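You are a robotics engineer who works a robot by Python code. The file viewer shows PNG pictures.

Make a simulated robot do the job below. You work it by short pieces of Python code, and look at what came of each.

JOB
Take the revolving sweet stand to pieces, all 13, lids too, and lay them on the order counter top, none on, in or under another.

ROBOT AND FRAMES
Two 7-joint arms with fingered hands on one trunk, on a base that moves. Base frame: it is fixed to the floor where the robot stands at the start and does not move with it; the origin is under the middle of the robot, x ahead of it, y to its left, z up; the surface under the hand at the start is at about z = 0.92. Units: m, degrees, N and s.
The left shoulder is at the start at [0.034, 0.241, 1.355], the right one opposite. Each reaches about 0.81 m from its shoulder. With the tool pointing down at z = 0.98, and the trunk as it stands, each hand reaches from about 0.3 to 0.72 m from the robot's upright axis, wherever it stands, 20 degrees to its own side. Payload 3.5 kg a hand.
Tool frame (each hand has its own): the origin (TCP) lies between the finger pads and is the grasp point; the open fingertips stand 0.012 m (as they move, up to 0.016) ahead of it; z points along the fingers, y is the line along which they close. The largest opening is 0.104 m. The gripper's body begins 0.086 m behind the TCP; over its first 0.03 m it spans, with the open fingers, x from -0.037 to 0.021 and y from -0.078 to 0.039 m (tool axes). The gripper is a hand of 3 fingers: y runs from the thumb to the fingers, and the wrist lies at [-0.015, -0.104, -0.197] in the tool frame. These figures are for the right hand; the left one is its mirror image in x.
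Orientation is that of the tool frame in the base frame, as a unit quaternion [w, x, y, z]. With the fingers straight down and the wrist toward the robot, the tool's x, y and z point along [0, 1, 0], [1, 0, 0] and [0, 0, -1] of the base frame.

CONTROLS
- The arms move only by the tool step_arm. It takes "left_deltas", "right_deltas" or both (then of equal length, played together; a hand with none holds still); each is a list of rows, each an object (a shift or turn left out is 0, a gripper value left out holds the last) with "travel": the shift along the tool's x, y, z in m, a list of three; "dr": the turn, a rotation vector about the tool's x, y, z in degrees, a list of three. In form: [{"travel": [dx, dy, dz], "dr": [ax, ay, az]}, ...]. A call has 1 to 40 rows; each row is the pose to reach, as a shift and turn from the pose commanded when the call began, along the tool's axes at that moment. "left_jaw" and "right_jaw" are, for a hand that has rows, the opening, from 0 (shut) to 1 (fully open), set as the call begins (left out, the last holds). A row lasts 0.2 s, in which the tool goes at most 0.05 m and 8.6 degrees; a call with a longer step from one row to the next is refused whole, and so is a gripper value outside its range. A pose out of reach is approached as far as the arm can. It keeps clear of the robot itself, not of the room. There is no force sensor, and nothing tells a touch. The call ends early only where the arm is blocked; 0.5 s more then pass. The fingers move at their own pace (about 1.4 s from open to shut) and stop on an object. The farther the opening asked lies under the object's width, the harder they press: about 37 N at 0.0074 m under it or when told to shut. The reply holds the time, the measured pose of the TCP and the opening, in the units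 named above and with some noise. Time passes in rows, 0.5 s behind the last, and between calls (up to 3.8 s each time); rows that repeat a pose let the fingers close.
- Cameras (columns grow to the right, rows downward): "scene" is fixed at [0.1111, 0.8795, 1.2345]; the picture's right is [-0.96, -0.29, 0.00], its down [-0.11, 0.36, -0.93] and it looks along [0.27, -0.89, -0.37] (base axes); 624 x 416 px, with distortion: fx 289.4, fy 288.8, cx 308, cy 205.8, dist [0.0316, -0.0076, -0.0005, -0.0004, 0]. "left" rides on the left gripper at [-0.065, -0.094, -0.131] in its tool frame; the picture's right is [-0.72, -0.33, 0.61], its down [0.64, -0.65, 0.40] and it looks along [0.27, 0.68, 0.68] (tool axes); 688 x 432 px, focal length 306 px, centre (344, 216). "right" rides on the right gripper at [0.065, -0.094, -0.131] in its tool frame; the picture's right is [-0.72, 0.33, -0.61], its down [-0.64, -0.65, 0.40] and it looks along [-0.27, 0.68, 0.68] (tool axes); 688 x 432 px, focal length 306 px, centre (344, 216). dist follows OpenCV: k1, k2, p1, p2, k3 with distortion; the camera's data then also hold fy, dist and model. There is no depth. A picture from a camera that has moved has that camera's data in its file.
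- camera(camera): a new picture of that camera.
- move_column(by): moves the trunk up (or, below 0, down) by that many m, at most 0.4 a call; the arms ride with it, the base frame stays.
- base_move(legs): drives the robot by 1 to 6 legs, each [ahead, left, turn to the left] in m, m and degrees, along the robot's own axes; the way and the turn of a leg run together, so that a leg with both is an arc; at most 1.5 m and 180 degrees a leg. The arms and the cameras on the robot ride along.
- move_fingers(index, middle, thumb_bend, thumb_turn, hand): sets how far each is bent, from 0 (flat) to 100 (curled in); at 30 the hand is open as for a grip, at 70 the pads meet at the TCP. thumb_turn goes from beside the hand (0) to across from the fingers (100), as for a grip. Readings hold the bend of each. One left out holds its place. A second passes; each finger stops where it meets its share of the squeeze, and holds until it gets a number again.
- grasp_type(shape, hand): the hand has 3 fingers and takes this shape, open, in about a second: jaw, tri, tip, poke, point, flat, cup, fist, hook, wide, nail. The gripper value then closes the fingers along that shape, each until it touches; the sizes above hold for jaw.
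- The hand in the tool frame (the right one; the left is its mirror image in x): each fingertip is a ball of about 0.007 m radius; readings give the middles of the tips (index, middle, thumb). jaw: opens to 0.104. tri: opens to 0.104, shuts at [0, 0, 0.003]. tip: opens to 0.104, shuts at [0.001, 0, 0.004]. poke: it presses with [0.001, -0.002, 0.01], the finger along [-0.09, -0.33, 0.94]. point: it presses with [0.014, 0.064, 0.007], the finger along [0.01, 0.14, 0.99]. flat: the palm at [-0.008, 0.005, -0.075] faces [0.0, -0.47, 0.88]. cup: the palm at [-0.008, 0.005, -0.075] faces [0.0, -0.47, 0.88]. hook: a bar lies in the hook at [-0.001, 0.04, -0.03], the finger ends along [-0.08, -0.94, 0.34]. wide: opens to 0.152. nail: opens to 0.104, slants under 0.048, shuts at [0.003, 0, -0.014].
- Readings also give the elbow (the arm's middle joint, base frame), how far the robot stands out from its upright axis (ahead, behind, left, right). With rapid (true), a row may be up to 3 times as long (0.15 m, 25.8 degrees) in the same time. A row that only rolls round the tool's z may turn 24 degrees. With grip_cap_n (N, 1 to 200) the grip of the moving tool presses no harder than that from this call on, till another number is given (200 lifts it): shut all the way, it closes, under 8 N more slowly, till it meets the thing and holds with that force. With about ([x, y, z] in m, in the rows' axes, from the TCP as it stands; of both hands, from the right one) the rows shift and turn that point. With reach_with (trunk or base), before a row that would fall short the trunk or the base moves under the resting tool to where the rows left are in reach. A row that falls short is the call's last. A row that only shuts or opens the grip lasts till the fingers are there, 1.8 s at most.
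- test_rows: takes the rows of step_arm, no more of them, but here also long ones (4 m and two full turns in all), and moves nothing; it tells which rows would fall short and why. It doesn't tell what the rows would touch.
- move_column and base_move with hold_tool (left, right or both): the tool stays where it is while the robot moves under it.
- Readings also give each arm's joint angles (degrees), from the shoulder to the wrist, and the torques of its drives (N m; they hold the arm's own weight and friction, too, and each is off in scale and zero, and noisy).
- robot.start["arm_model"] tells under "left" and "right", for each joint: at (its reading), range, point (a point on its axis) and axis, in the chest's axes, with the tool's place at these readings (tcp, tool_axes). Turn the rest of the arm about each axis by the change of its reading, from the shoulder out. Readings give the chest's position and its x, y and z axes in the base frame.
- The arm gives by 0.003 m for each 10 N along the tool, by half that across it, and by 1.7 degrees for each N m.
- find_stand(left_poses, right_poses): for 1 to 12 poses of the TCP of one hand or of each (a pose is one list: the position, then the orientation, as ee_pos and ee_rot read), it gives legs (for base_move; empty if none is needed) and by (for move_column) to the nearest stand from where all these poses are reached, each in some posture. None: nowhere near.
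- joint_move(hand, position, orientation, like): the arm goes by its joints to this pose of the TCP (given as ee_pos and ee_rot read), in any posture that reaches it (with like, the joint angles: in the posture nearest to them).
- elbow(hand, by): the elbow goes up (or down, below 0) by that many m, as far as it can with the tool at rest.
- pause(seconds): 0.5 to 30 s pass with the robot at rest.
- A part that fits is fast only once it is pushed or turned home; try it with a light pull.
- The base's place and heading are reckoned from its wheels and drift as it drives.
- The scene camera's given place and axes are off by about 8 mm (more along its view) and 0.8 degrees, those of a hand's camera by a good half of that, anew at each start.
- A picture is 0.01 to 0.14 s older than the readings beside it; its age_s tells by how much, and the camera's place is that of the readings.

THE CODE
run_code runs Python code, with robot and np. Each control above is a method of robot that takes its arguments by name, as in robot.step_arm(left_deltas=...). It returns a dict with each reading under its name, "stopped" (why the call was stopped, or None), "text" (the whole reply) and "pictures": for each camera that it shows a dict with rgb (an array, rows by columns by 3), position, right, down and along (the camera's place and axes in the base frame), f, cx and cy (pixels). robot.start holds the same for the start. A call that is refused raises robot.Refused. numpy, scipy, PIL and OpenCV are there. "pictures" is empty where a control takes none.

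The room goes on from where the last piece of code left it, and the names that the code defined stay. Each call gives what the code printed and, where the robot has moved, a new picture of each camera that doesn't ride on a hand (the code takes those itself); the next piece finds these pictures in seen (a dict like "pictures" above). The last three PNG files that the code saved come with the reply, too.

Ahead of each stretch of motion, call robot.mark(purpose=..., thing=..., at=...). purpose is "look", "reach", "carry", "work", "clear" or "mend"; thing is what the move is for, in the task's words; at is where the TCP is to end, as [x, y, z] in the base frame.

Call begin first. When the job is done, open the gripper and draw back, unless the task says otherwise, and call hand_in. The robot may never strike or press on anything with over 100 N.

Request:
begin()

```text
The code runs in /workdir/runs/start0.
time: 0.0
left_ee_pos: [0.441, -0.062, 1.2884]
left_ee_rot: [0.0, 0.707, 0.707, 0.0]
left_width: 0.1038
left_shape: jaw
left_bend: [30.0, 30.0, 30.0, 97.0]
left_fingertips: [[-0.006, 0.0582, 0.0031], [0.0105, 0.0588, 0.0041], [-0.0001, -0.0588, 0.0019]]
left_joint angles: [110.3, 3.3, -84.2, 94.0, -108.6, 95.7, -91.2]
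left_joint torques: [12.09, 1.36, 5.46, -1.73, -0.54, -0.26, 0.17]
left_elbow: [0.3225, 0.2322, 1.4507]
right_ee_pos: [0.3941, -0.4088, 1.387]
right_ee_rot: [0.0, 0.708, 0.706, 0.0]
right_width: 0.1034
right_shape: jaw
right_bend: [30.0, 30.0, 30.0, 97.0]
right_fingertips: [[0.0057, 0.0579, 0.0024], [-0.0109, 0.0593, 0.0037], [-0.0005, -0.0589, 0.002]]
right_joint angles: [11.0, 114.1, 18.5, 107.8, -72.7, 72.9, -155.0]
right_joint torques: [4.06, 6.02, 5.33, -2.08, -0.21, -0.7, 0.19]
right_elbow: [0.0406, -0.5104, 1.4869]
trunk travel left (down, up): [-0.45, 0.304]
robot x, y, heading: [-0.0024, -0.0016, 0.2]
stands out: [0.517, 0.24, 0.3, 0.585]
chest position: [0.0148, 0.0006, 1.3563]
chest axes: [[0.9992, 0.0, -0.039], [0.0, 1.0, 0.0], [0.039, 0.0, 0.9992]]
at 0 s; pictures: scene
```

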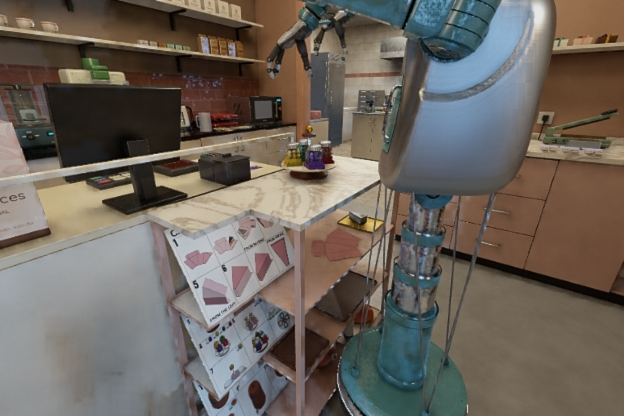

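```python
from PIL import Image
import json
print(robot.start.keys())
print(robot.start['arm_model'])
def save(p,name,scale=1):
    im=Image.fromarray(p['rgb'])
    if scale!=1: im=im.resize((int(im.width*scale),int(im.height*scale)),Image.LANCZOS)
    im.save(name)
P={}
for c in ['left','right','scene']:
    r=robot.camera(camera=c)
    p=r['pictures'][c]
    P[c]=p
    print(c,{k:v for k,v in p.items() if k!='rgb'})
    save(p,c+'.png',2)
print(r['text'])
```

```text
dict_keys(['stopped', 'text', 'time', 'left_ee_pos', 'left_ee_rot', 'left_width', 'left_shape', 'left_bend', 'left_fingertips', 'left_joint angles', 'left_joint torques', 'left_elbow', 'right_ee_pos', 'right_ee_rot', 'right_width', 'right_shape', 'right_bend', 'right_fingertips', 'right_joint angles', 'right_joint torques', 'right_elbow', 'trunk travel left (down, up)', 'robot x, y, heading', 'stands out', 'chest position', 'chest axes', 'pictures', 'arm_model'])
{'left': {'at': [110.29, 3.35, -84.17, 94.02, -108.63, 95.72, -91.23], 'range': [[-66.0, 170.0], [-23.0, 147.0], [-147.0, 147.0], [2.0, 144.0], [-164.0, 164.0], [-115.0, 115.0], [-172.0, 172.0]], 'point': [[0.02, 0.1735, 0.0], [0.02, 0.2405, 0.0], [0.1047, 0.2458, 0.0313], [0.303, 0.2296, 0.1077], [0.3257, 0.1406, 0.126], [0.3169, -0.0477, 0.1432], [0.3517, -0.0477, 0.1006]], 'axis': [[0.0, -1.0, 0.0], [-0.3467, 0.0, 0.938], [-0.9364, -0.0584, -0.3462], [0.3505, -0.1014, -0.9311], [0.0464, 0.9948, -0.0908], [0.7744, 0.0216, 0.6323], [-0.6325, 0.0001, 0.7746]], 'slides': [False, False, False, False, False, False, False], 'tcp': [0.4289, -0.0628, -0.0499], 'tool_axes': [[0.0, 1.0, -0.0002], [0.9992, 0.0, 0.0389], [0.0389, -0.0002, -0.9992]]}, 'right': {'at': [11.01, 114.12, 18.52, 107.77, -72.73, 72.92, -155.05], 'range': [[-66.0, 170.0], [-23.0, 147.0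], [-147.0, 147.0], [2.0, 144.0], [-164.0, 164.0], [-115.0, 115.0], [-172.0, 172.0]], 'point': [[0.02, -0.1735, 0.0], [0.02, -0.2405, 0.0], [0.0129, -0.3231, 0.0363], [0.0216, -0.5121, 0.1344], [0.1036, -0.5001, 0.178], [0.2659, -0.4239, 0.2388], [0.3007, -0.4239, 0.1962]], 'axis': [[0.0, -1.0, 0.0], [-0.9816, 0.0, -0.1909], [-0.078, -0.9127, 0.4011], [-0.477, 0.3875, 0.7889], [0.8574, 0.4022, 0.321], [-0.3259, 0.9071, -0.2663], [0.6325, -0.0001, -0.7745]], 'slides': [False, False, False, False, False, False, False], 'tcp': [0.3779, -0.4088, 0.0458], 'tool_axes': [[0.001, 1.0, 0.0007], [0.9992, -0.001, 0.039], [0.039, 0.0006, -0.9992]]}}
left {'position': array([ 0.3471, -0.1284,  1.4212]), 'right': array([-0.3259, -0.7187, -0.6142]), 'down': array([-0.6517,  0.6415, -0.4048]), 'along': array([ 0.6849,  0.2683, -0.6773]), 'f': 306.3, 'cx': 344.0, 'cy': 216.0, 'age_s': 0.025}
right {'position': array([ 0.3005, -0.3426,  1.5185]), 'right': array([ 0.3265, -0.7205,  0.6118]), 'down': array([-0.6529, -0.64  , -0.4052]), 'along': array([ 0.6835, -0.2672, -0.6793]), 'f': 306.3, 'cx': 344.0, 'cy': 216.0, 'age_s': 0.046}
scene {'position': array([0.1111, 0.8795, 1.2345]), 'right': array([-0.9581, -0.2865,  0.    ]), 'down': array([-0.1068,  0.3572, -0.9279]), 'along': array([ 0.2658, -0.889 , -0.3728]), 'f': 289.4, 'cx': 308.0, 'cy': 205.8, 'fy': 288.8, 'dist': array([ 0.0316, -0.0076, -0.0005, -0.0004,  0.    ]), 'model': 'radial', 'age_s': 0.02}
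taken
at 0 s; pictures: left.png, right.png, scene.png
```

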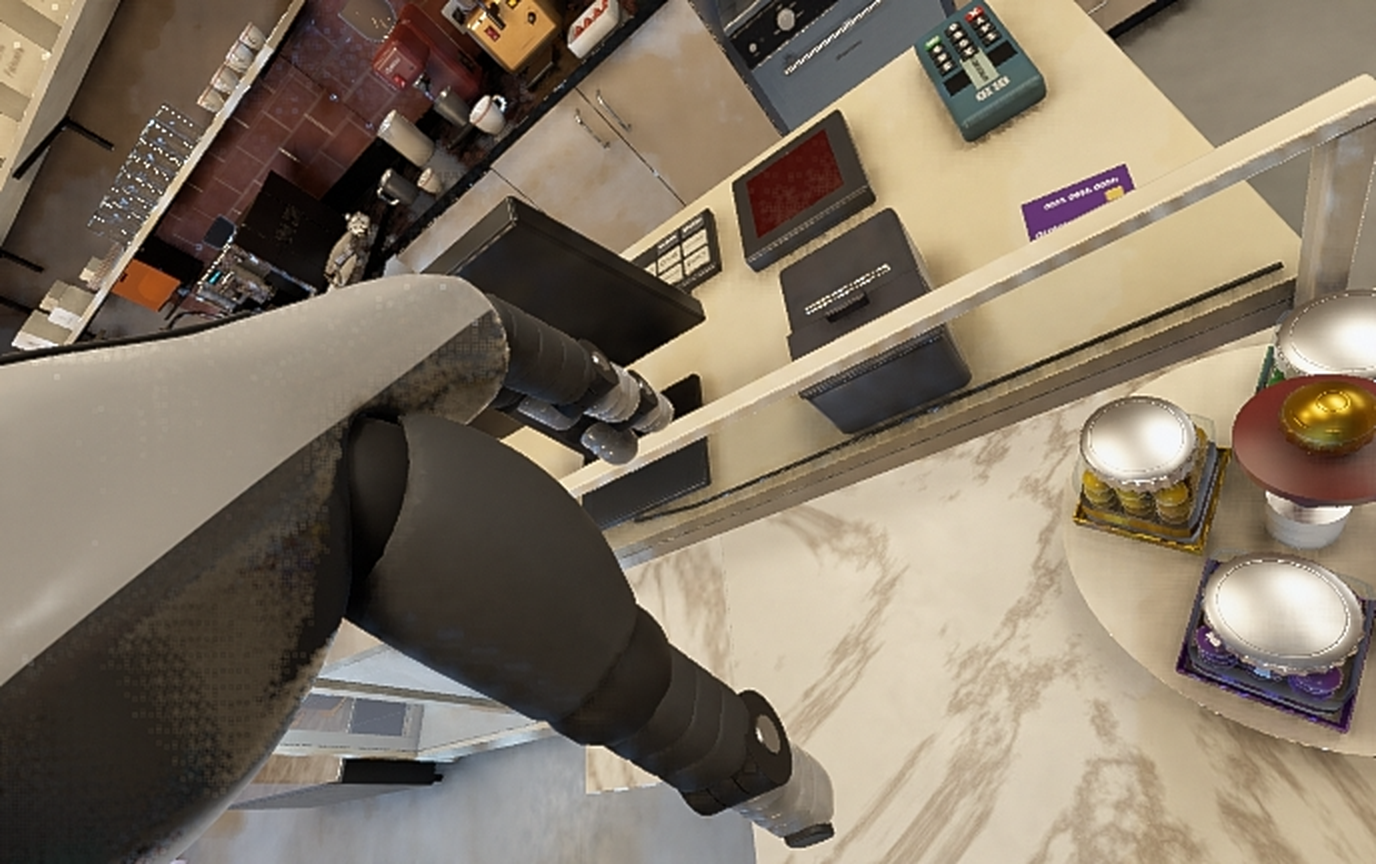

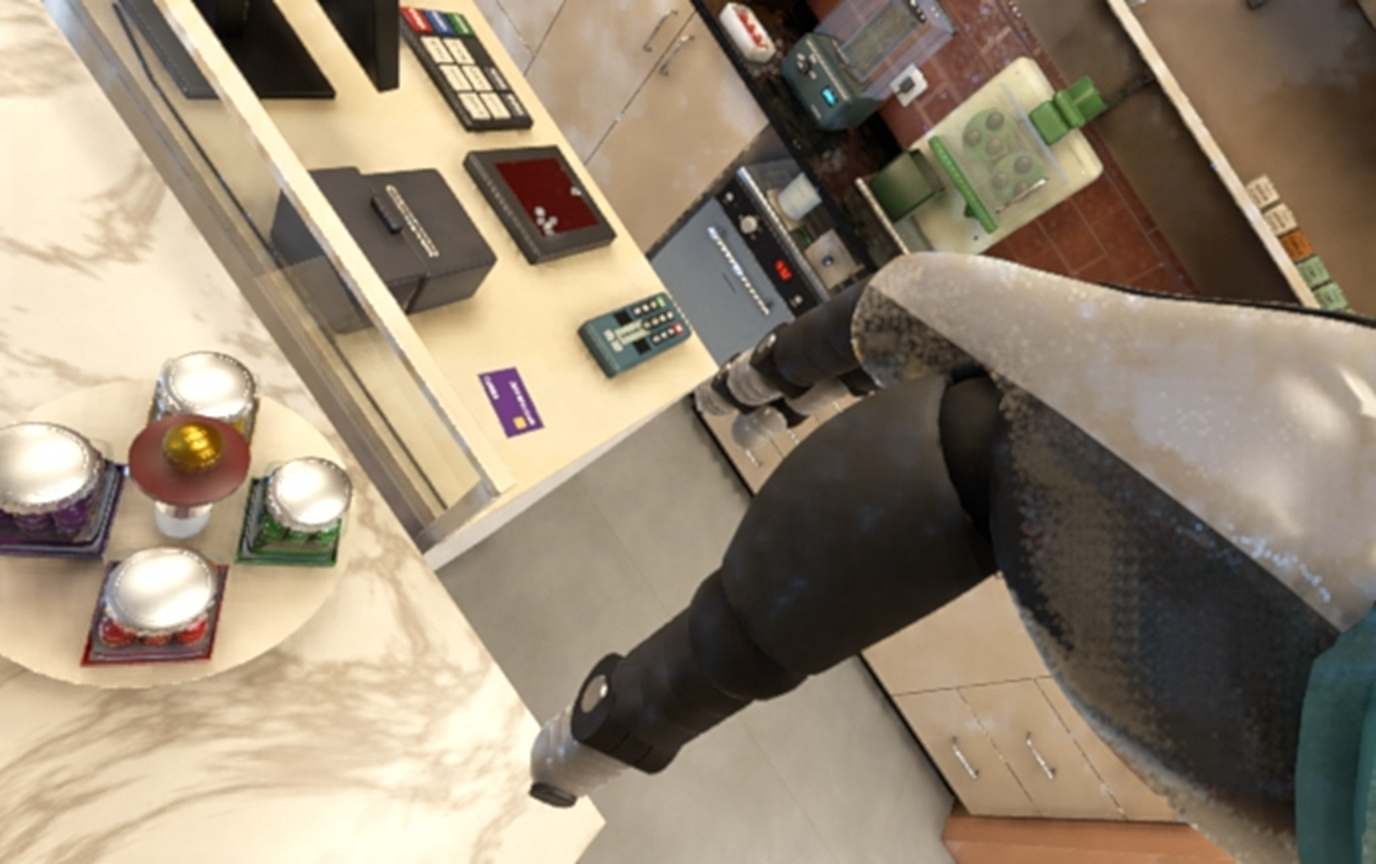

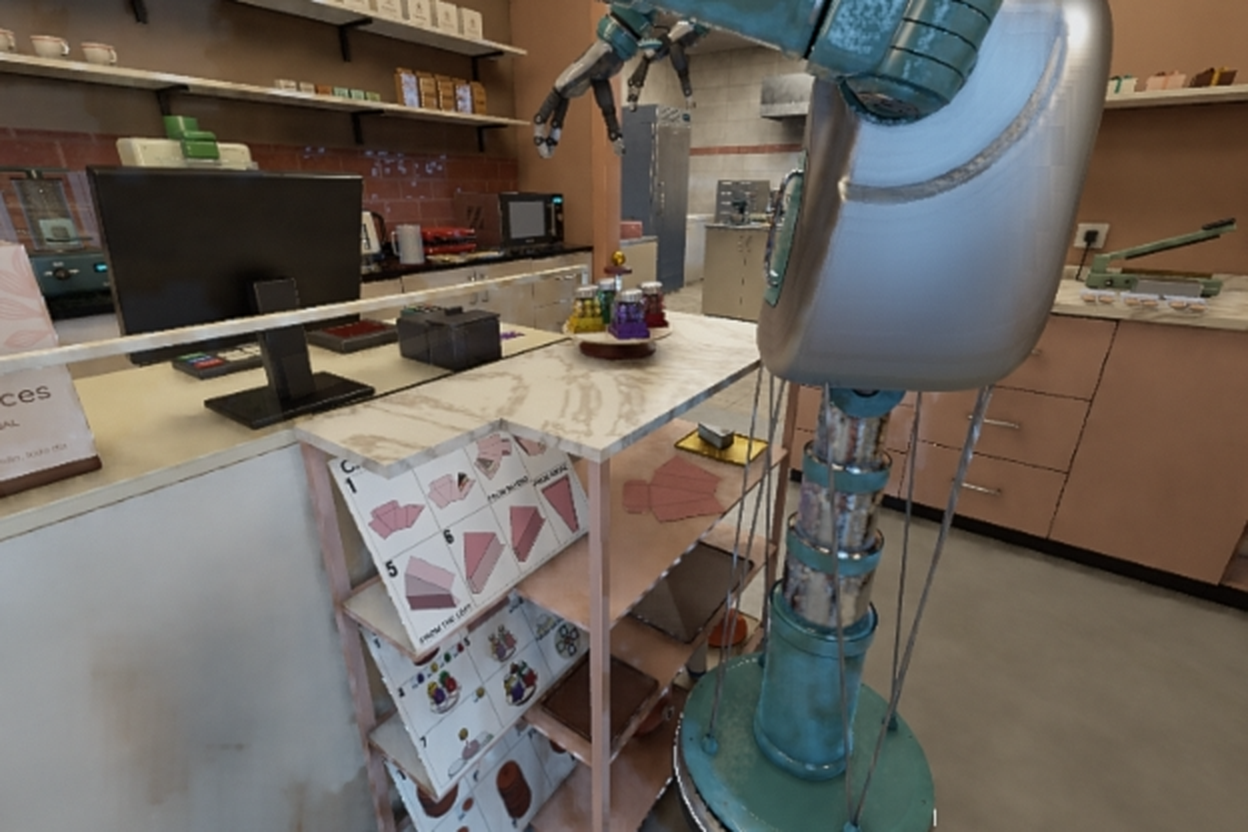

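```python
def crop(p,box,name,s=6):
    im=Image.fromarray(p['rgb']).crop(box)
    im=im.resize((int(im.width*s),int(im.height*s)),Image.BICUBIC); im.save(name)
crop(P['scene'],(265,115,355,190),'a.png',12)
crop(P['scene'],(170,290,310,416),'b.png',8)
crop(P['left'],(510,130,688,390),'c.png',4)
```

```text
at 0 s; pictures: a.png, b.png, c.png
```

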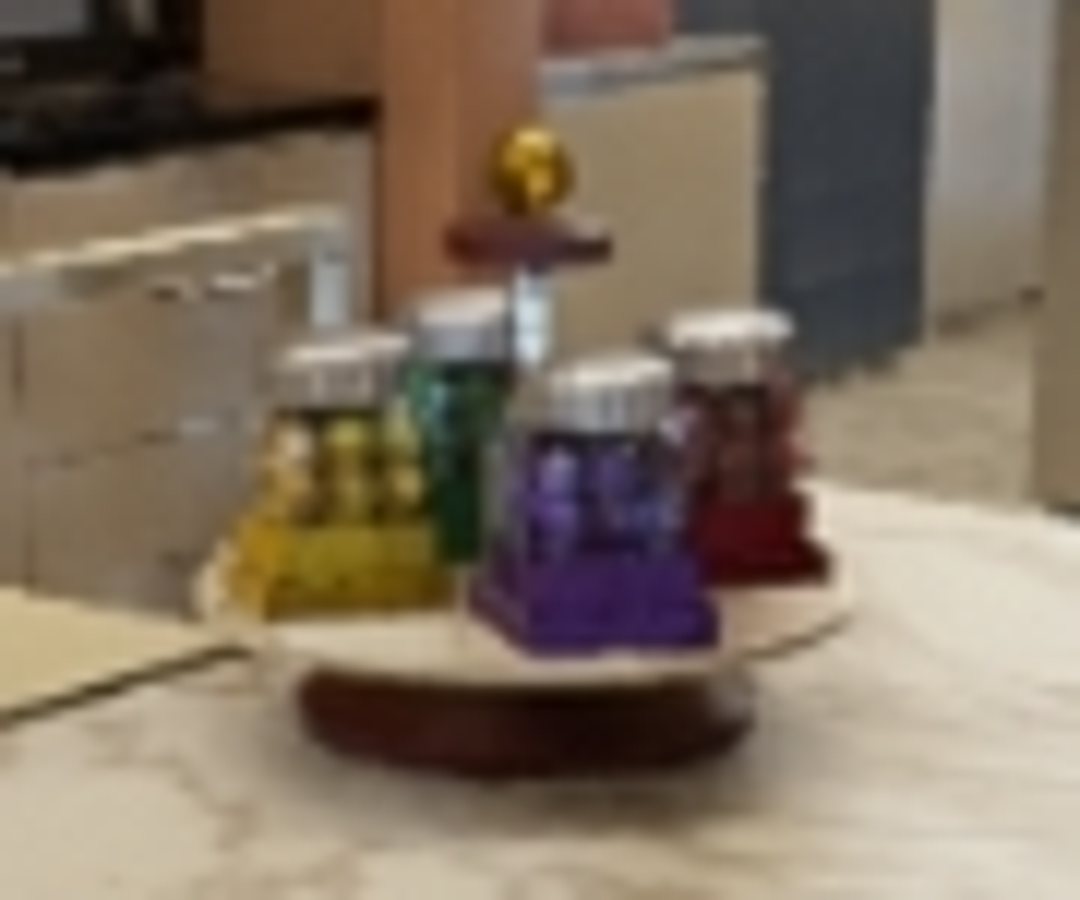

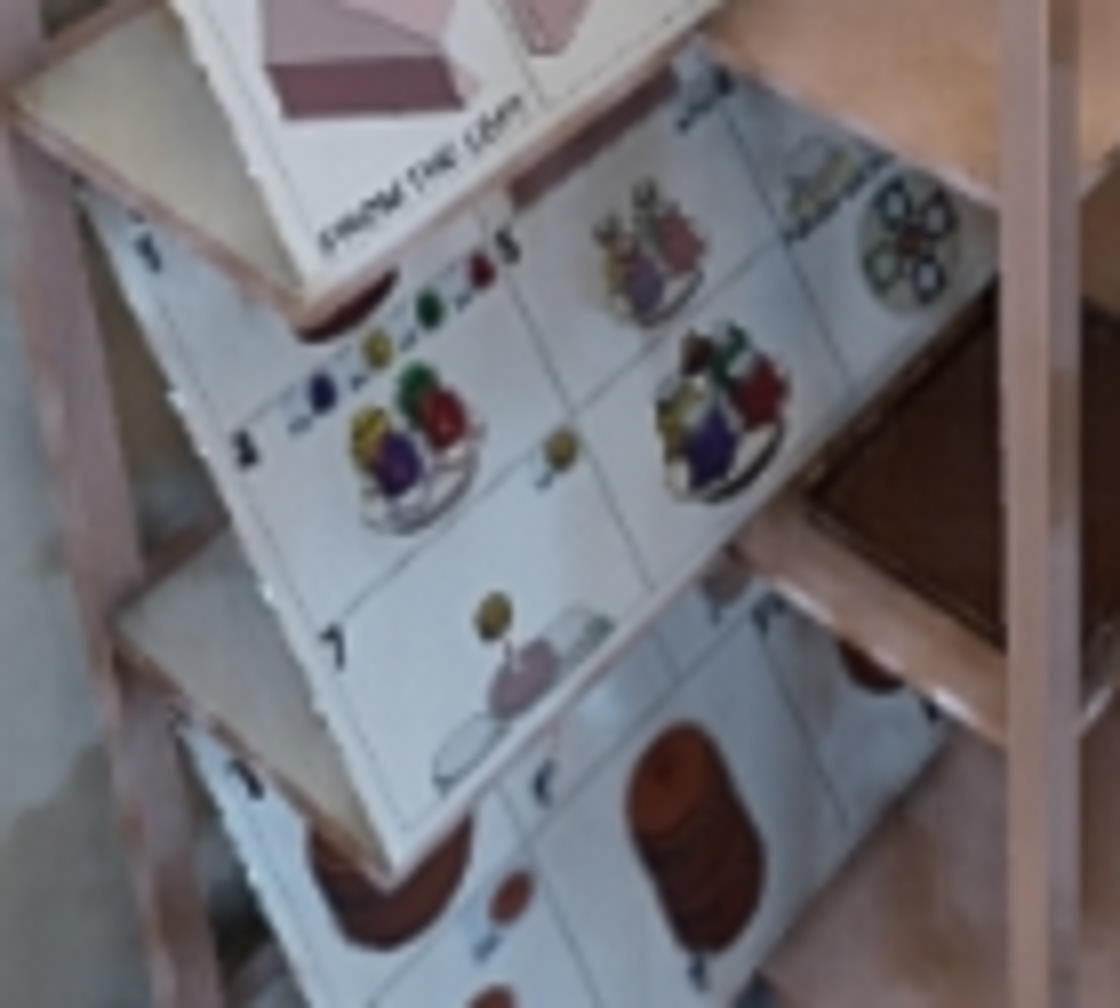

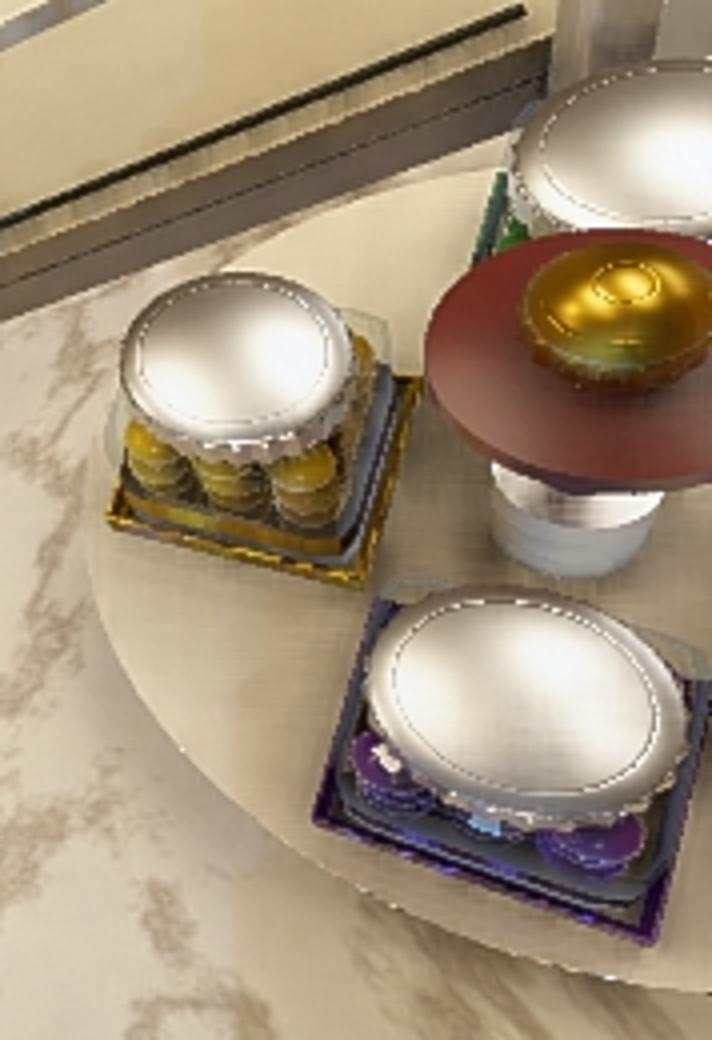

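```python
import cv2
from scipy.spatial.transform import Rotation as Rot
from scipy.optimize import least_squares
np.set_printoptions(precision=4,suppress=True)
def ray(p,u,v):
    fx=p['f']; fy=p.get('fy',fx)
    if 'dist' in p:
        K=np.array([[fx,0,p['cx']],[0,fy,p['cy']],[0,0,1]])
        x,y=cv2.undistortPoints(np.array([[[u,v]]],float),K,np.array(p['dist']))[0,0]
    else:
        x=(u-p['cx'])/fx;y=(v-p['cy'])/fy
    d=np.array(p['along'])+x*np.array(p['right'])+y*np.array(p['down'])
    return np.array(p['position']),d/np.linalg.norm(d)
def proj(p,X):
    X=np.atleast_2d(X)-np.array(p['position'])
    c=np.stack([X@np.array(p['right']),X@np.array(p['down']),X@np.array(p['along'])],1)
    x=c[:,0]/c[:,2];y=c[:,1]/c[:,2]
    if 'dist' in p:
        k1,k2,p1,p2,k3=p['dist'];r2=x*x+y*y
        rad=1+k1*r2+k2*r2**2+k3*r2**3
        x,y=x*rad+2*p1*x*y+p2*(r2+2*x*x),y*rad+p1*(r2+2*y*y)+2*p2*x*y
    return np.stack([p['f']*x+p['cx'],p.get('fy',p['f'])*y+p['cy']],1)
def onz(p,u,v,z):
    o,d=ray(p,u,v);return o+d*(z-o[2])/d[2]
def tri(obs):
    A=np.zeros((3,3));b=np.zeros(3);rs=[ray(*o) for o in obs]
    for o,d in rs:
        M=np.eye(3)-np.outer(d,d);A+=M;b+=M@o
    X=np.linalg.solve(A,b)
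    return X,[round(float(np.linalg.norm(np.cross(X-o,d))),4) for o,d in rs]
L,R_,S=P['left'],P['right'],P['scene']
print('ball',tri([(L,1330/2,415/2),(R_,192/2,444/2),(S,265+531/12,115+168/12)]))
print('ball LR',tri([(L,1330/2,415/2),(R_,192/2,444/2)]))
print('yel',tri([(L,1137/2,437/2),(R_,208/2,384/2),(S,265+345/12,115+350/12)]))
print('pur',tri([(L,1283/2,610/2),(R_,40/2,463/2),(S,265+610/12,115+372/12)]))
print('red',tri([(R_,163/2,588/2),(S,265+730/12,115+322/12)]))
print('grn',tri([(R_,308/2,492/2),(S,265+470/12,115+303/12)]))
def ortho(p,z,xr,yr,res=0.001):
    xs=np.arange(xr[1],xr[0],-res);ys=np.arange(yr[1],yr[0],-res)
    Y,X=np.meshgrid(ys,xs)
    pts=np.stack([X.ravel(),Y.ravel(),np.full(X.size,z)],1)
    uv=proj(p,pts).astype(np.float32)
    dep=(pts-p['position'])@np.array(p['along'])
    uv[dep<0.01]=-10
    im=cv2.remap(p['rgb'],uv[:,0].reshape(X.shape),uv[:,1].reshape(X.shape),cv2.INTER_CUBIC)
    return im
def grid(im,xr,yr,res,step=0.1):
    im=im.copy()
    for x in np.arange(np.ceil(xr[0]/step)*step,xr[1],step):
        r=int(round((xr[1]-x)/res));cv2.line(im,(0,r),(im.shape[1],r),(0,160,255),1);cv2.putText(im,'%.2f'%x,(2,r-2),0,0.45,(0,0,255),1)
    for y in np.arange(np.ceil(yr[0]/step)*step,yr[1],step):
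        c=int(round((yr[1]-y)/res));cv2.line(im,(c,0),(c,im.shape[0]),(0,160,255),1);cv2.putText(im,'%.2f'%y,(c+2,12),0,0.45,(0,0,255),1)
    return im
xr=(0.1,0.9);yr=(-0.8,0.5)
for n,p in P.items():
    Image.fromarray(grid(ortho(p,0.92,xr,yr),xr,yr,0.001)).save('o_'+n+'.png')
```

```text
ball (array([ 0.4407, -0.2432,  1.0959]), [0.0104, 0.0097, 0.0058])
ball LR (array([ 0.4316, -0.242 ,  1.127 ]), [0.0032, 0.0032])
yel (array([ 0.4968, -0.205 ,  1.0406]), [0.0086, 0.0107, 0.0065])
pur (array([ 0.4009, -0.1872,  1.0405]), [0.0092, 0.0109, 0.0052])
red (array([ 0.3843, -0.2746,  1.0387]), [0.0034, 0.0034])
grn (array([ 0.4804, -0.292 ,  1.0381]), [0.0024, 0.0024])
at 0 s; pictures: o_left.png, o_right.png, o_scene.png
```

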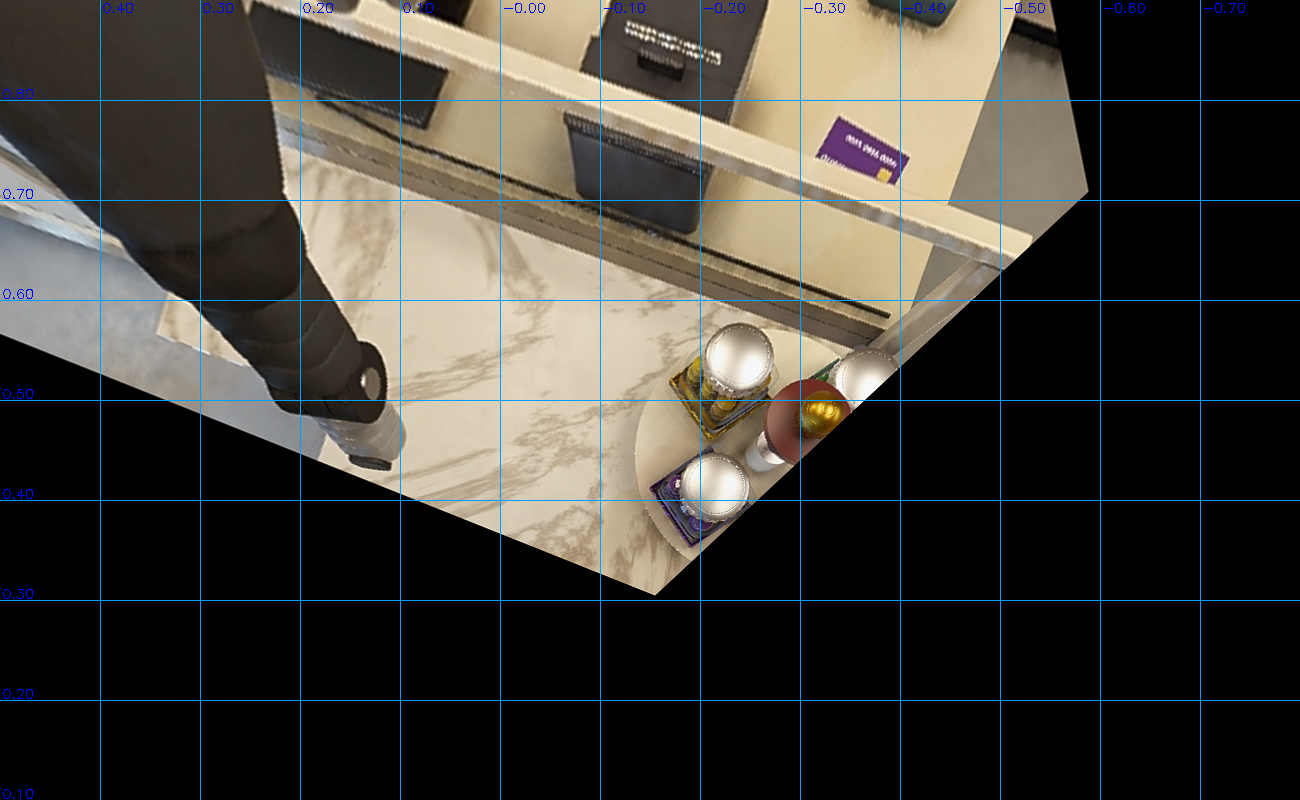

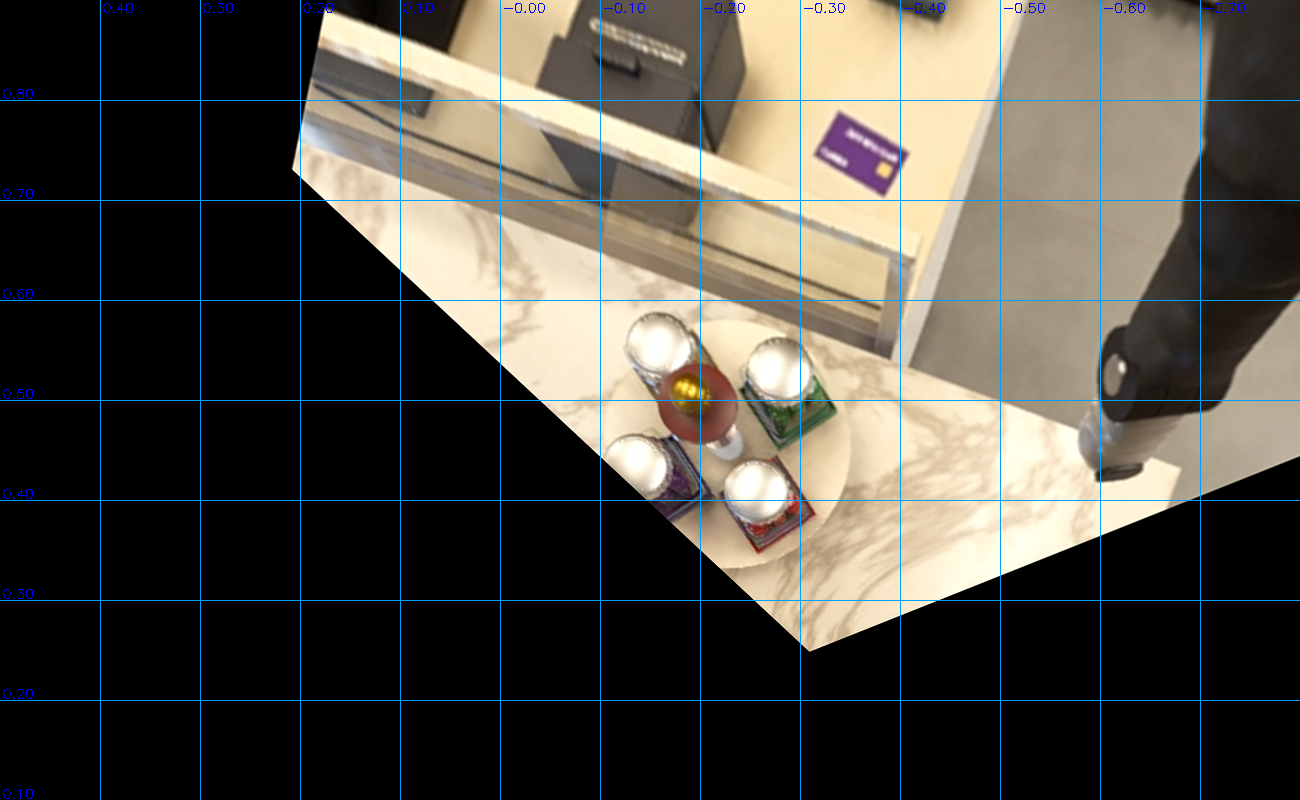

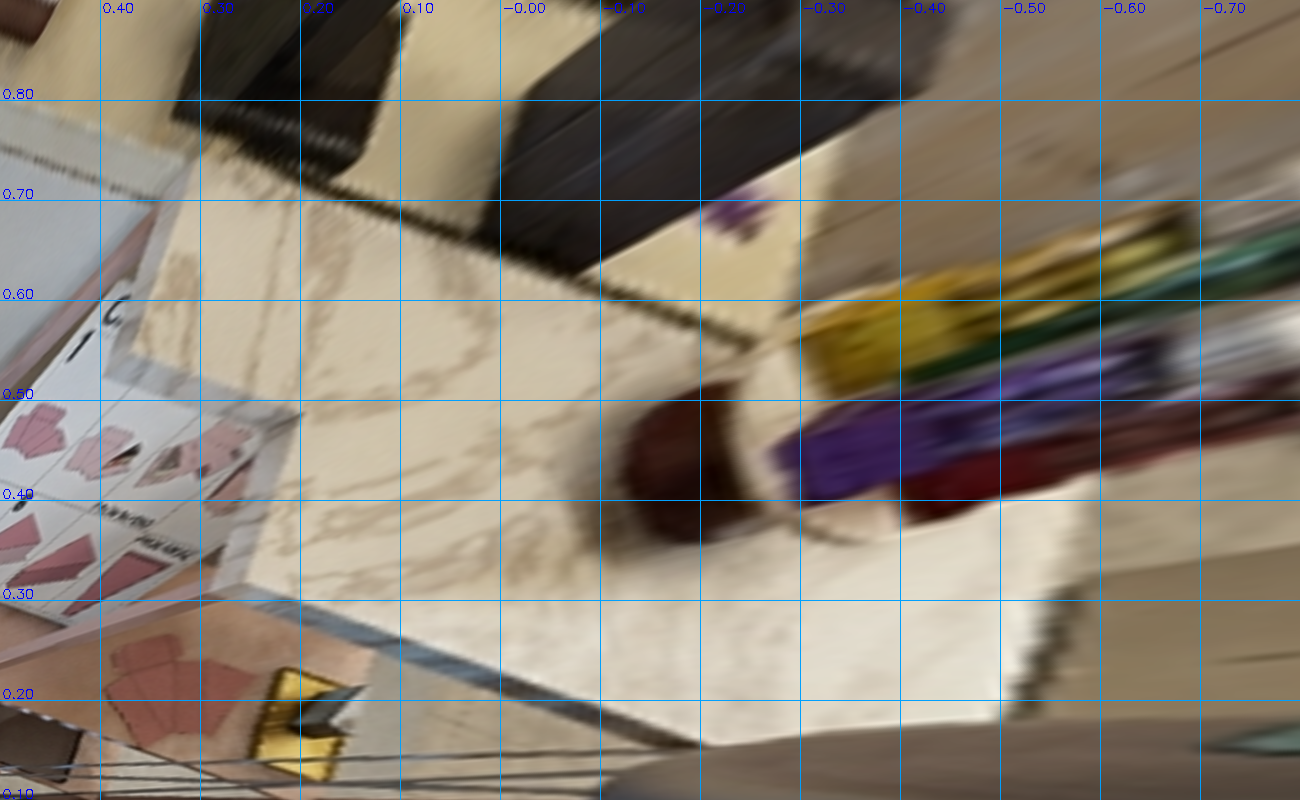

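```python
def avgpic(c,n=8):
    ims=[];p=None
    for i in range(n):
        p=robot.camera(camera=c)['pictures'][c];ims.append(p['rgb'].astype(np.float32))
    p=dict(p);p['rgb']=np.clip(np.mean(ims,0)+0.5,0,255).astype(np.uint8);p['std']=float(np.std(ims,0).mean())
    return p
S=avgpic('scene',12);print(S['std'])
L=avgpic('left',6);R_=avgpic('right',6);print(L['std'],R_['std'])
def c2(u,v):return (170+u/8,290+v/8)
src=np.float32([c2(225,440),c2(715,85),c2(850,395),c2(405,850)])
dst=np.float32([(100,420),(900,420),(900,1000),(100,1000)])
H=cv2.getPerspectiveTransform(src,dst)
w=cv2.warpPerspective(S['rgb'],H,(1400,1050),flags=cv2.INTER_LANCZOS4)
w=np.clip((w.astype(float)-20)*1.7,0,255).astype(np.uint8)
Image.fromarray(w).save('a.png')
crop(R_,(0,160,200,360),'b.png',5)
crop(S,(270,120,345,185),'c.png',14)
```

```text
0.7163026332855225
5.306697368621826 7.425434589385986
at 0 s; pictures: a.png, b.png, c.png
```

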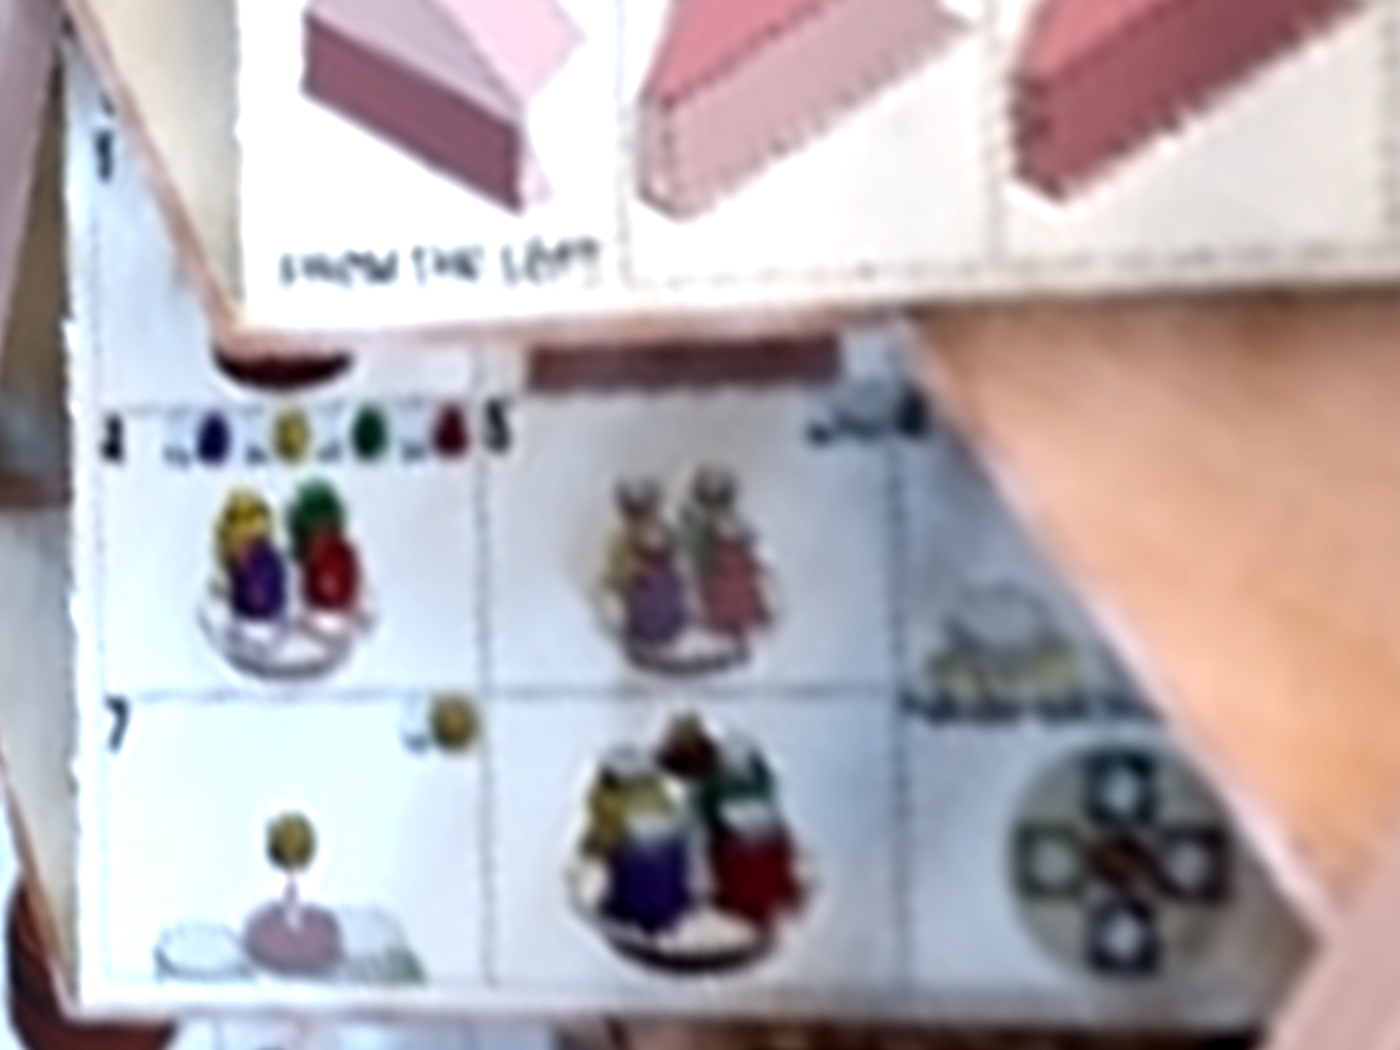

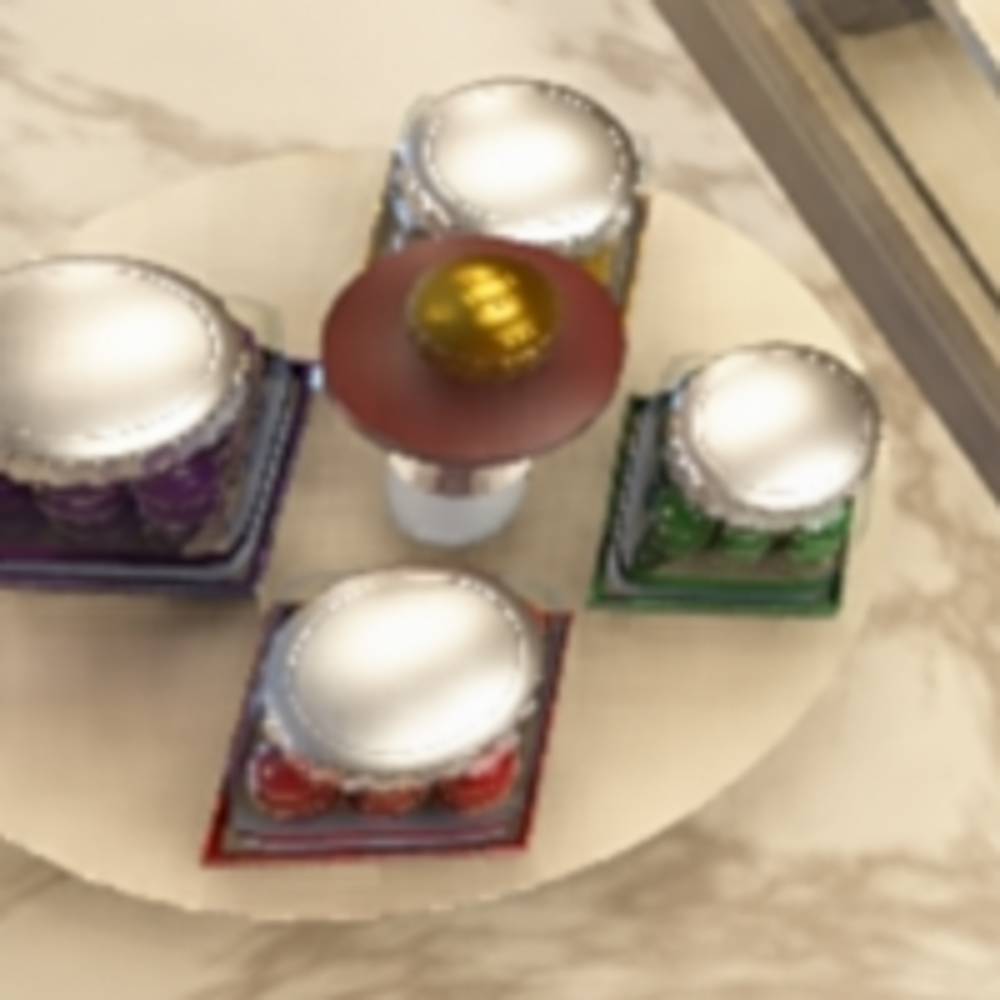

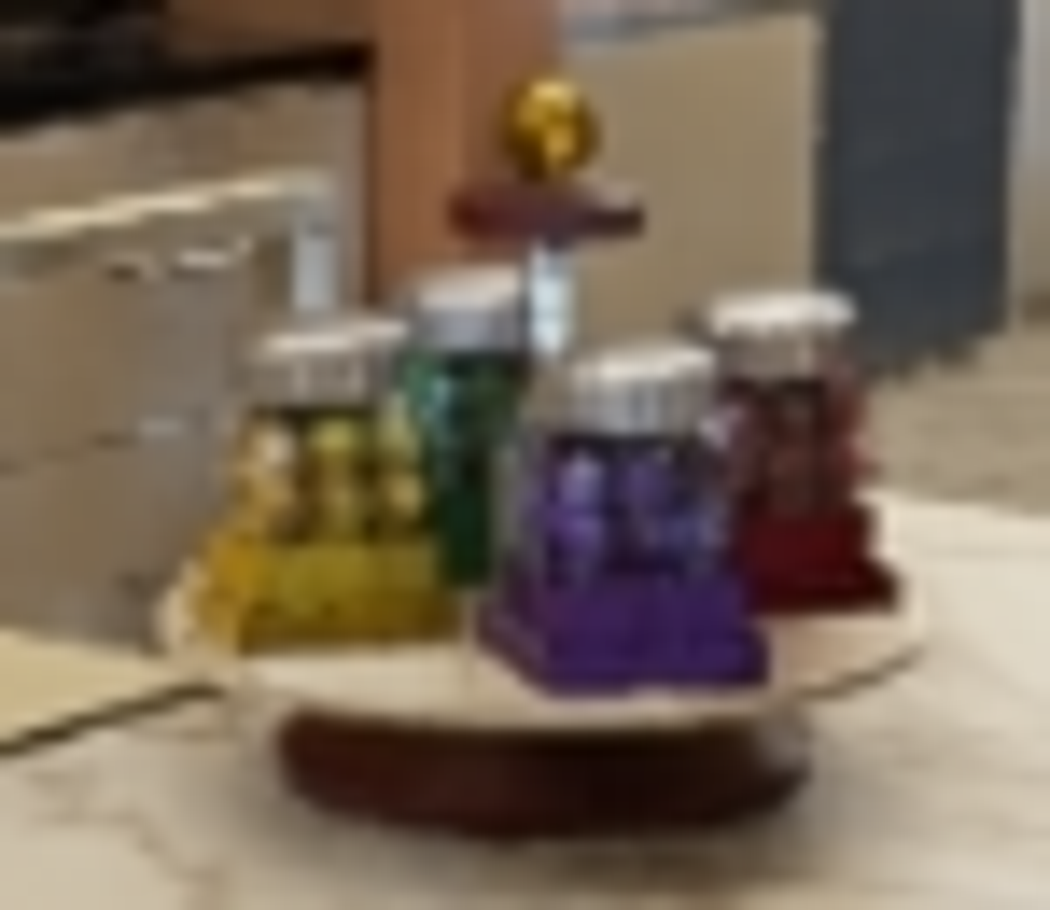

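```python
AM=robot.start['arm_model']
st=robot.start
def fk(hand,q,chest=None):
    m=AM[hand]
    cp,ca=chest if chest else (np.array(st['chest position']),np.array(st['chest axes']))
    Rm=np.eye(3);t=np.zeros(3);pts=[]
    for i in range(7):
        a=np.array(m['axis'][i]);a=a/np.linalg.norm(a);p=np.array(m['point'][i])
        pts.append(Rm@p+t)
        Ri=Rot.from_rotvec(a*np.radians(q[i]-m['at'][i])).as_matrix()
        t=Rm@(p-Ri@p)+t;Rm=Rm@Ri
    tcp=Rm@np.array(m['tcp'])+t;Rt=Rm@np.array(m['tool_axes']).T
    C=ca.T
    return C@tcp+cp,C@Rt,np.array([C@x+cp for x in pts])
print(fk('right',st['right_joint angles'])[0],st['right_ee_pos'])
print(fk('left',st['left_joint angles'])[0],st['left_ee_pos'])
def Rdown(psi):
    c,s=np.cos(np.radians(psi)),np.sin(np.radians(psi))
    return np.array([[-s,c,0],[c,s,0],[0,0,-1]]).T
def q2R(q): return Rot.from_quat([q[1],q[2],q[3],q[0]]).as_matrix()
def R2q(R):
    x,y,z,w=Rot.from_matrix(R).as_quat();return [float(w),float(x),float(y),float(z)]
def rows_from(p0,R0,poses):
    return [{'travel':[float(v) for v in R0.T@(np.array(p)-p0)],'dr':[float(v) for v in np.degrees(Rot.from_matrix(R0.T@Rr).as_rotvec())]} for p,Rr in poses]
CMD={'left':[np.array(st['left_ee_pos']),Rdown(0)],'right':[np.array(st['right_ee_pos']),Rdown(0)]}
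tgt=np.array([0.435,-0.243,1.125])
for sgn in (1,-1):
    poses=[(tgt+[0,0,0.1],Rdown(0)),(tgt,Rdown(0))]+[(tgt,Rdown(sgn*a)) for a in range(15,300,15)]
    r=robot.test_rows(right_deltas=rows_from(*CMD['right'],poses))
    print(r['text'])
```

```text
[ 0.3941 -0.4079  1.387 ] [0.3941, -0.4088, 1.387]
[ 0.4412 -0.0625  1.2895] [0.441, -0.062, 1.2884]
right hand would fall short: row 8, 9, 10, 11, 12, 13, 14, 15, 16, 17, 18, 19, 20, 21 (row 8: joint 2, 5 at its end (1 is at the shoulder); short by 0.001 m and 16.0 degrees; another posture of the arm reaches the last pose; with reach_with the robot looks for a place from which the rows are in reach)
right fingertips at the last pose, as now bent (base frame): [[0.455, -0.297, 1.122], [0.439, -0.303, 1.121], [0.419, -0.186, 1.123]]
right hand would fall short: row 7, 8, 9, 10, 11, 12, 13, 14, 15, 16, 17, 18, 19, 20, 21 (row 7: joint 1, 2 at its end (1 is at the shoulder); short by 0.001 m and 4.0 degrees; another posture of the arm reaches the last pose; with reach_with the robot looks for a place from which the rows are in reach)
right fingertips at the last pose, as now bent (base frame): [[0.444, -0.185, 1.122], [0.461, -0.189, 1.121], [0.419, -0.3, 1.123]]
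at 0 s; pictures: scene
```

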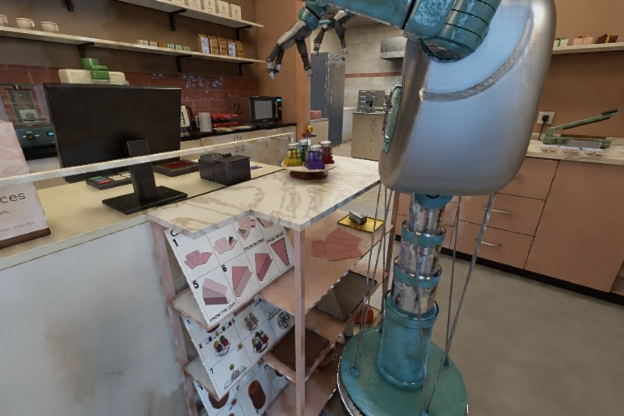

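```python
def ik(hand,p,Rr,q0,chest=None,w=0.0003,margin=2):
    rg=np.array(AM[hand]['range']);lo=rg[:,0]+margin;hi=rg[:,1]-margin
    q0=np.clip(q0,lo+1e-3,hi-1e-3)
    def f(q):
        a,b,_=fk(hand,q,chest)
        return np.r_[(a-p)*10,Rot.from_matrix(b@Rr.T).as_rotvec(),w*np.radians(q-q0)*10]
    s=least_squares(f,q0,bounds=(lo,hi),max_nfev=40,x_scale=50)
    return s.x,np.linalg.norm(s.fun[:6])
import time
def chest_at(dz): return (np.array(st['chest position'])+[0,0,dz],np.array(st['chest axes']))
t0=time.time()
rng=np.random.default_rng(0)
rg=np.array(AM['right']['range'])
tg=np.array([0.435,-0.243,1.04])
for dz in (0.0,):
  for psi in range(-150,211,45):
    sols=[]
    for k in range(10):
        q,e=ik('right',tg,Rdown(psi),rng.uniform(rg[:,0],rg[:,1]),chest_at(dz))
        if e<0.005: sols.append((np.round(q).astype(int).tolist(),np.round(fk('right',q,chest_at(dz))[2][3],2).tolist()))
    print(dz,psi);[print('   ',s) for s in sorted(sols)]
print(time.time()-t0)
```

```text
0.0 -150
    ([82, 28, -95, 73, 94, -113, -163], [0.31, -0.35, 1.3])
    ([107, 14, -145, 73, -48, 86, 6], [0.33, -0.3, 1.41])
0.0 -105
    ([83, 31, -99, 93, -106, 113, -11], [0.3, -0.37, 1.31])
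    ([83, 31, -99, 93, 74, -113, 169], [0.3, -0.37, 1.31])
    ([86, 30, -103, 93, -103, 110, -11], [0.31, -0.37, 1.32])
    ([88, 30, -106, 93, 78, -108, 170], [0.31, -0.36, 1.33])
    ([89, 29, -108, 93, 80, -107, 170], [0.31, -0.36, 1.33])
0.0 -60
    ([66, 41, -82, 114, -141, 113, -54], [0.26, -0.42, 1.25])
    ([66, 41, -82, 114, 39, -113, 126], [0.26, -0.42, 1.25])
    ([66, 41, -82, 114, 39, -113, 126], [0.26, -0.42, 1.25])
0.0 -15
    ([52, 55, -69, 125, -151, 86, -99], [0.19, -0.47, 1.24])
    ([52, 55, -68, 125, 28, -86, 81], [0.19, -0.47, 1.24])
    ([61, 57, -79, 125, 30, -83, 86], [0.2, -0.48, 1.26])
    ([75, 57, -95, 125, 33, -79, 92], [0.21, -0.48, 1.3])
    ([77, 57, -98, 125, 33, -78, 94], [0.22, -0.48, 1.3])
0.0 30
    ([14, 25, -3, 119, -141, 90, 170], [0.12, -0.37, 1.09])
    ([18, -5, 17, 119, -162, 105, 141], [0.14, -0.22, 1.07])
    ([37, 62, -48, 119, 53, -58, 20], [0.14, -0.49, 1.23])
    ([102, 63, -127, 119, 51, -33, 47], [0.19, -0.5, 1.37])
    ([107, 61, -133, 119, 49, -31, 51], [0.2, -0.49, 1.38])
    ([116, 56, -145, 119, -137, 25, -118], [0.21, -0.48, 1.41])
0.0 75
    ([26, 13, 8, 99, 51, -113, -62], [0.18, -0.31, 1.1])
    ([50, 58, -55, 99, -85, 63, 133], [0.18, -0.48, 1.25])
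    ([70, 62, -83, 99, 105, -52, -49], [0.19, -0.49, 1.29])
0.0 120
    ([50, 37, -40, 78, -89, 103, 90], [0.23, -0.41, 1.2])
    ([60, 44, -60, 78, -76, 92, 89], [0.24, -0.43, 1.24])
    ([88, 46, -107, 78, -50, 73, 79], [0.26, -0.44, 1.33])
    ([99, -21, 125, 78, 81, 96, 8], [0.32, -0.15, 1.37])
    ([101, -19, 130, 78, 77, 93, 8], [0.33, -0.16, 1.38])
    ([106, 38, -139, 78, -25, 63, 65], [0.28, -0.41, 1.39])
    ([107, -13, 143, 78, 67, 85, 11], [0.33, -0.19, 1.41])
0.0 165
    ([69, 32, -70, 66, 97, -113, -129], [0.29, -0.38, 1.26])
    ([77, 33, -87, 66, -72, 105, 49], [0.29, -0.38, 1.29])
    ([97, 28, -125, 66, -45, 89, 40], [0.31, -0.36, 1.36])
    ([101, -21, 136, 66, 50, 92, -14], [0.32, -0.15, 1.38])
0.0 210
    ([82, 28, -95, 73, -86, 113, 17], [0.31, -0.35, 1.3])
    ([82, 28, -95, 73, -86, 113, 17], [0.31, -0.35, 1.3])
    ([88, 26, -107, 73, -78, 107, 16], [0.32, -0.35, 1.33])
    ([92, 25, -114, 73, -73, 103, 15], [0.32, -0.34, 1.34])
    ([93, 25, -116, 73, 109, -101, -165], [0.32, -0.34, 1.35])
14.63183069229126
at 0 s; pictures: none, as the robot has not moved
```

```python
def sweep(tg,dz,q0=[61,57,-79,125,30,-83,86],psi0=-15,hand='right'):
    ch=chest_at(dz);out={}
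    q,e=ik(hand,tg,Rdown(psi0),np.array(q0,float),ch);out[psi0]=q
    lim=[]
    for sgn in (-1,1):
        qq=q.copy();psi=psi0
        while abs(psi)<300:
            q2,e=ik(hand,tg,Rdown(psi+sgn*10),qq,ch)
            if e>0.01 or np.abs(q2-qq).max()>50: break
            qq=q2;psi+=sgn*10;out[psi]=qq
        lim.append(psi)
    return lim,out
T={'ball':[0.435,-0.243,1.12],'yel':[0.492,-0.203,1.035],'pur':[0.395,-0.187,1.035],'red':[0.378,-0.283,1.035],'grn':[0.475,-0.30,1.035]}
for dz in (0,0.07,0.14):
    print(dz,{k:sweep(np.array(v),dz)[0] for k,v in T.items()})
```

```text
0 {'ball': [-115, 215], 'yel': [-125, 195], 'pur': [-85, 235], 'red': [-95, 225], 'grn': [-125, 195]}
0.07 {'ball': [-105, 215], 'yel': [-145, 145], 'pur': [-95, 235], 'red': [-105, 225], 'grn': [-135, 175]}
0.14 {'ball': [-105, 215], 'yel': [-125, 115], 'pur': [-105, 305], 'red': [-115, 305], 'grn': [-145, 115]}
at 0 s; pictures: none, as the robot has not moved
```

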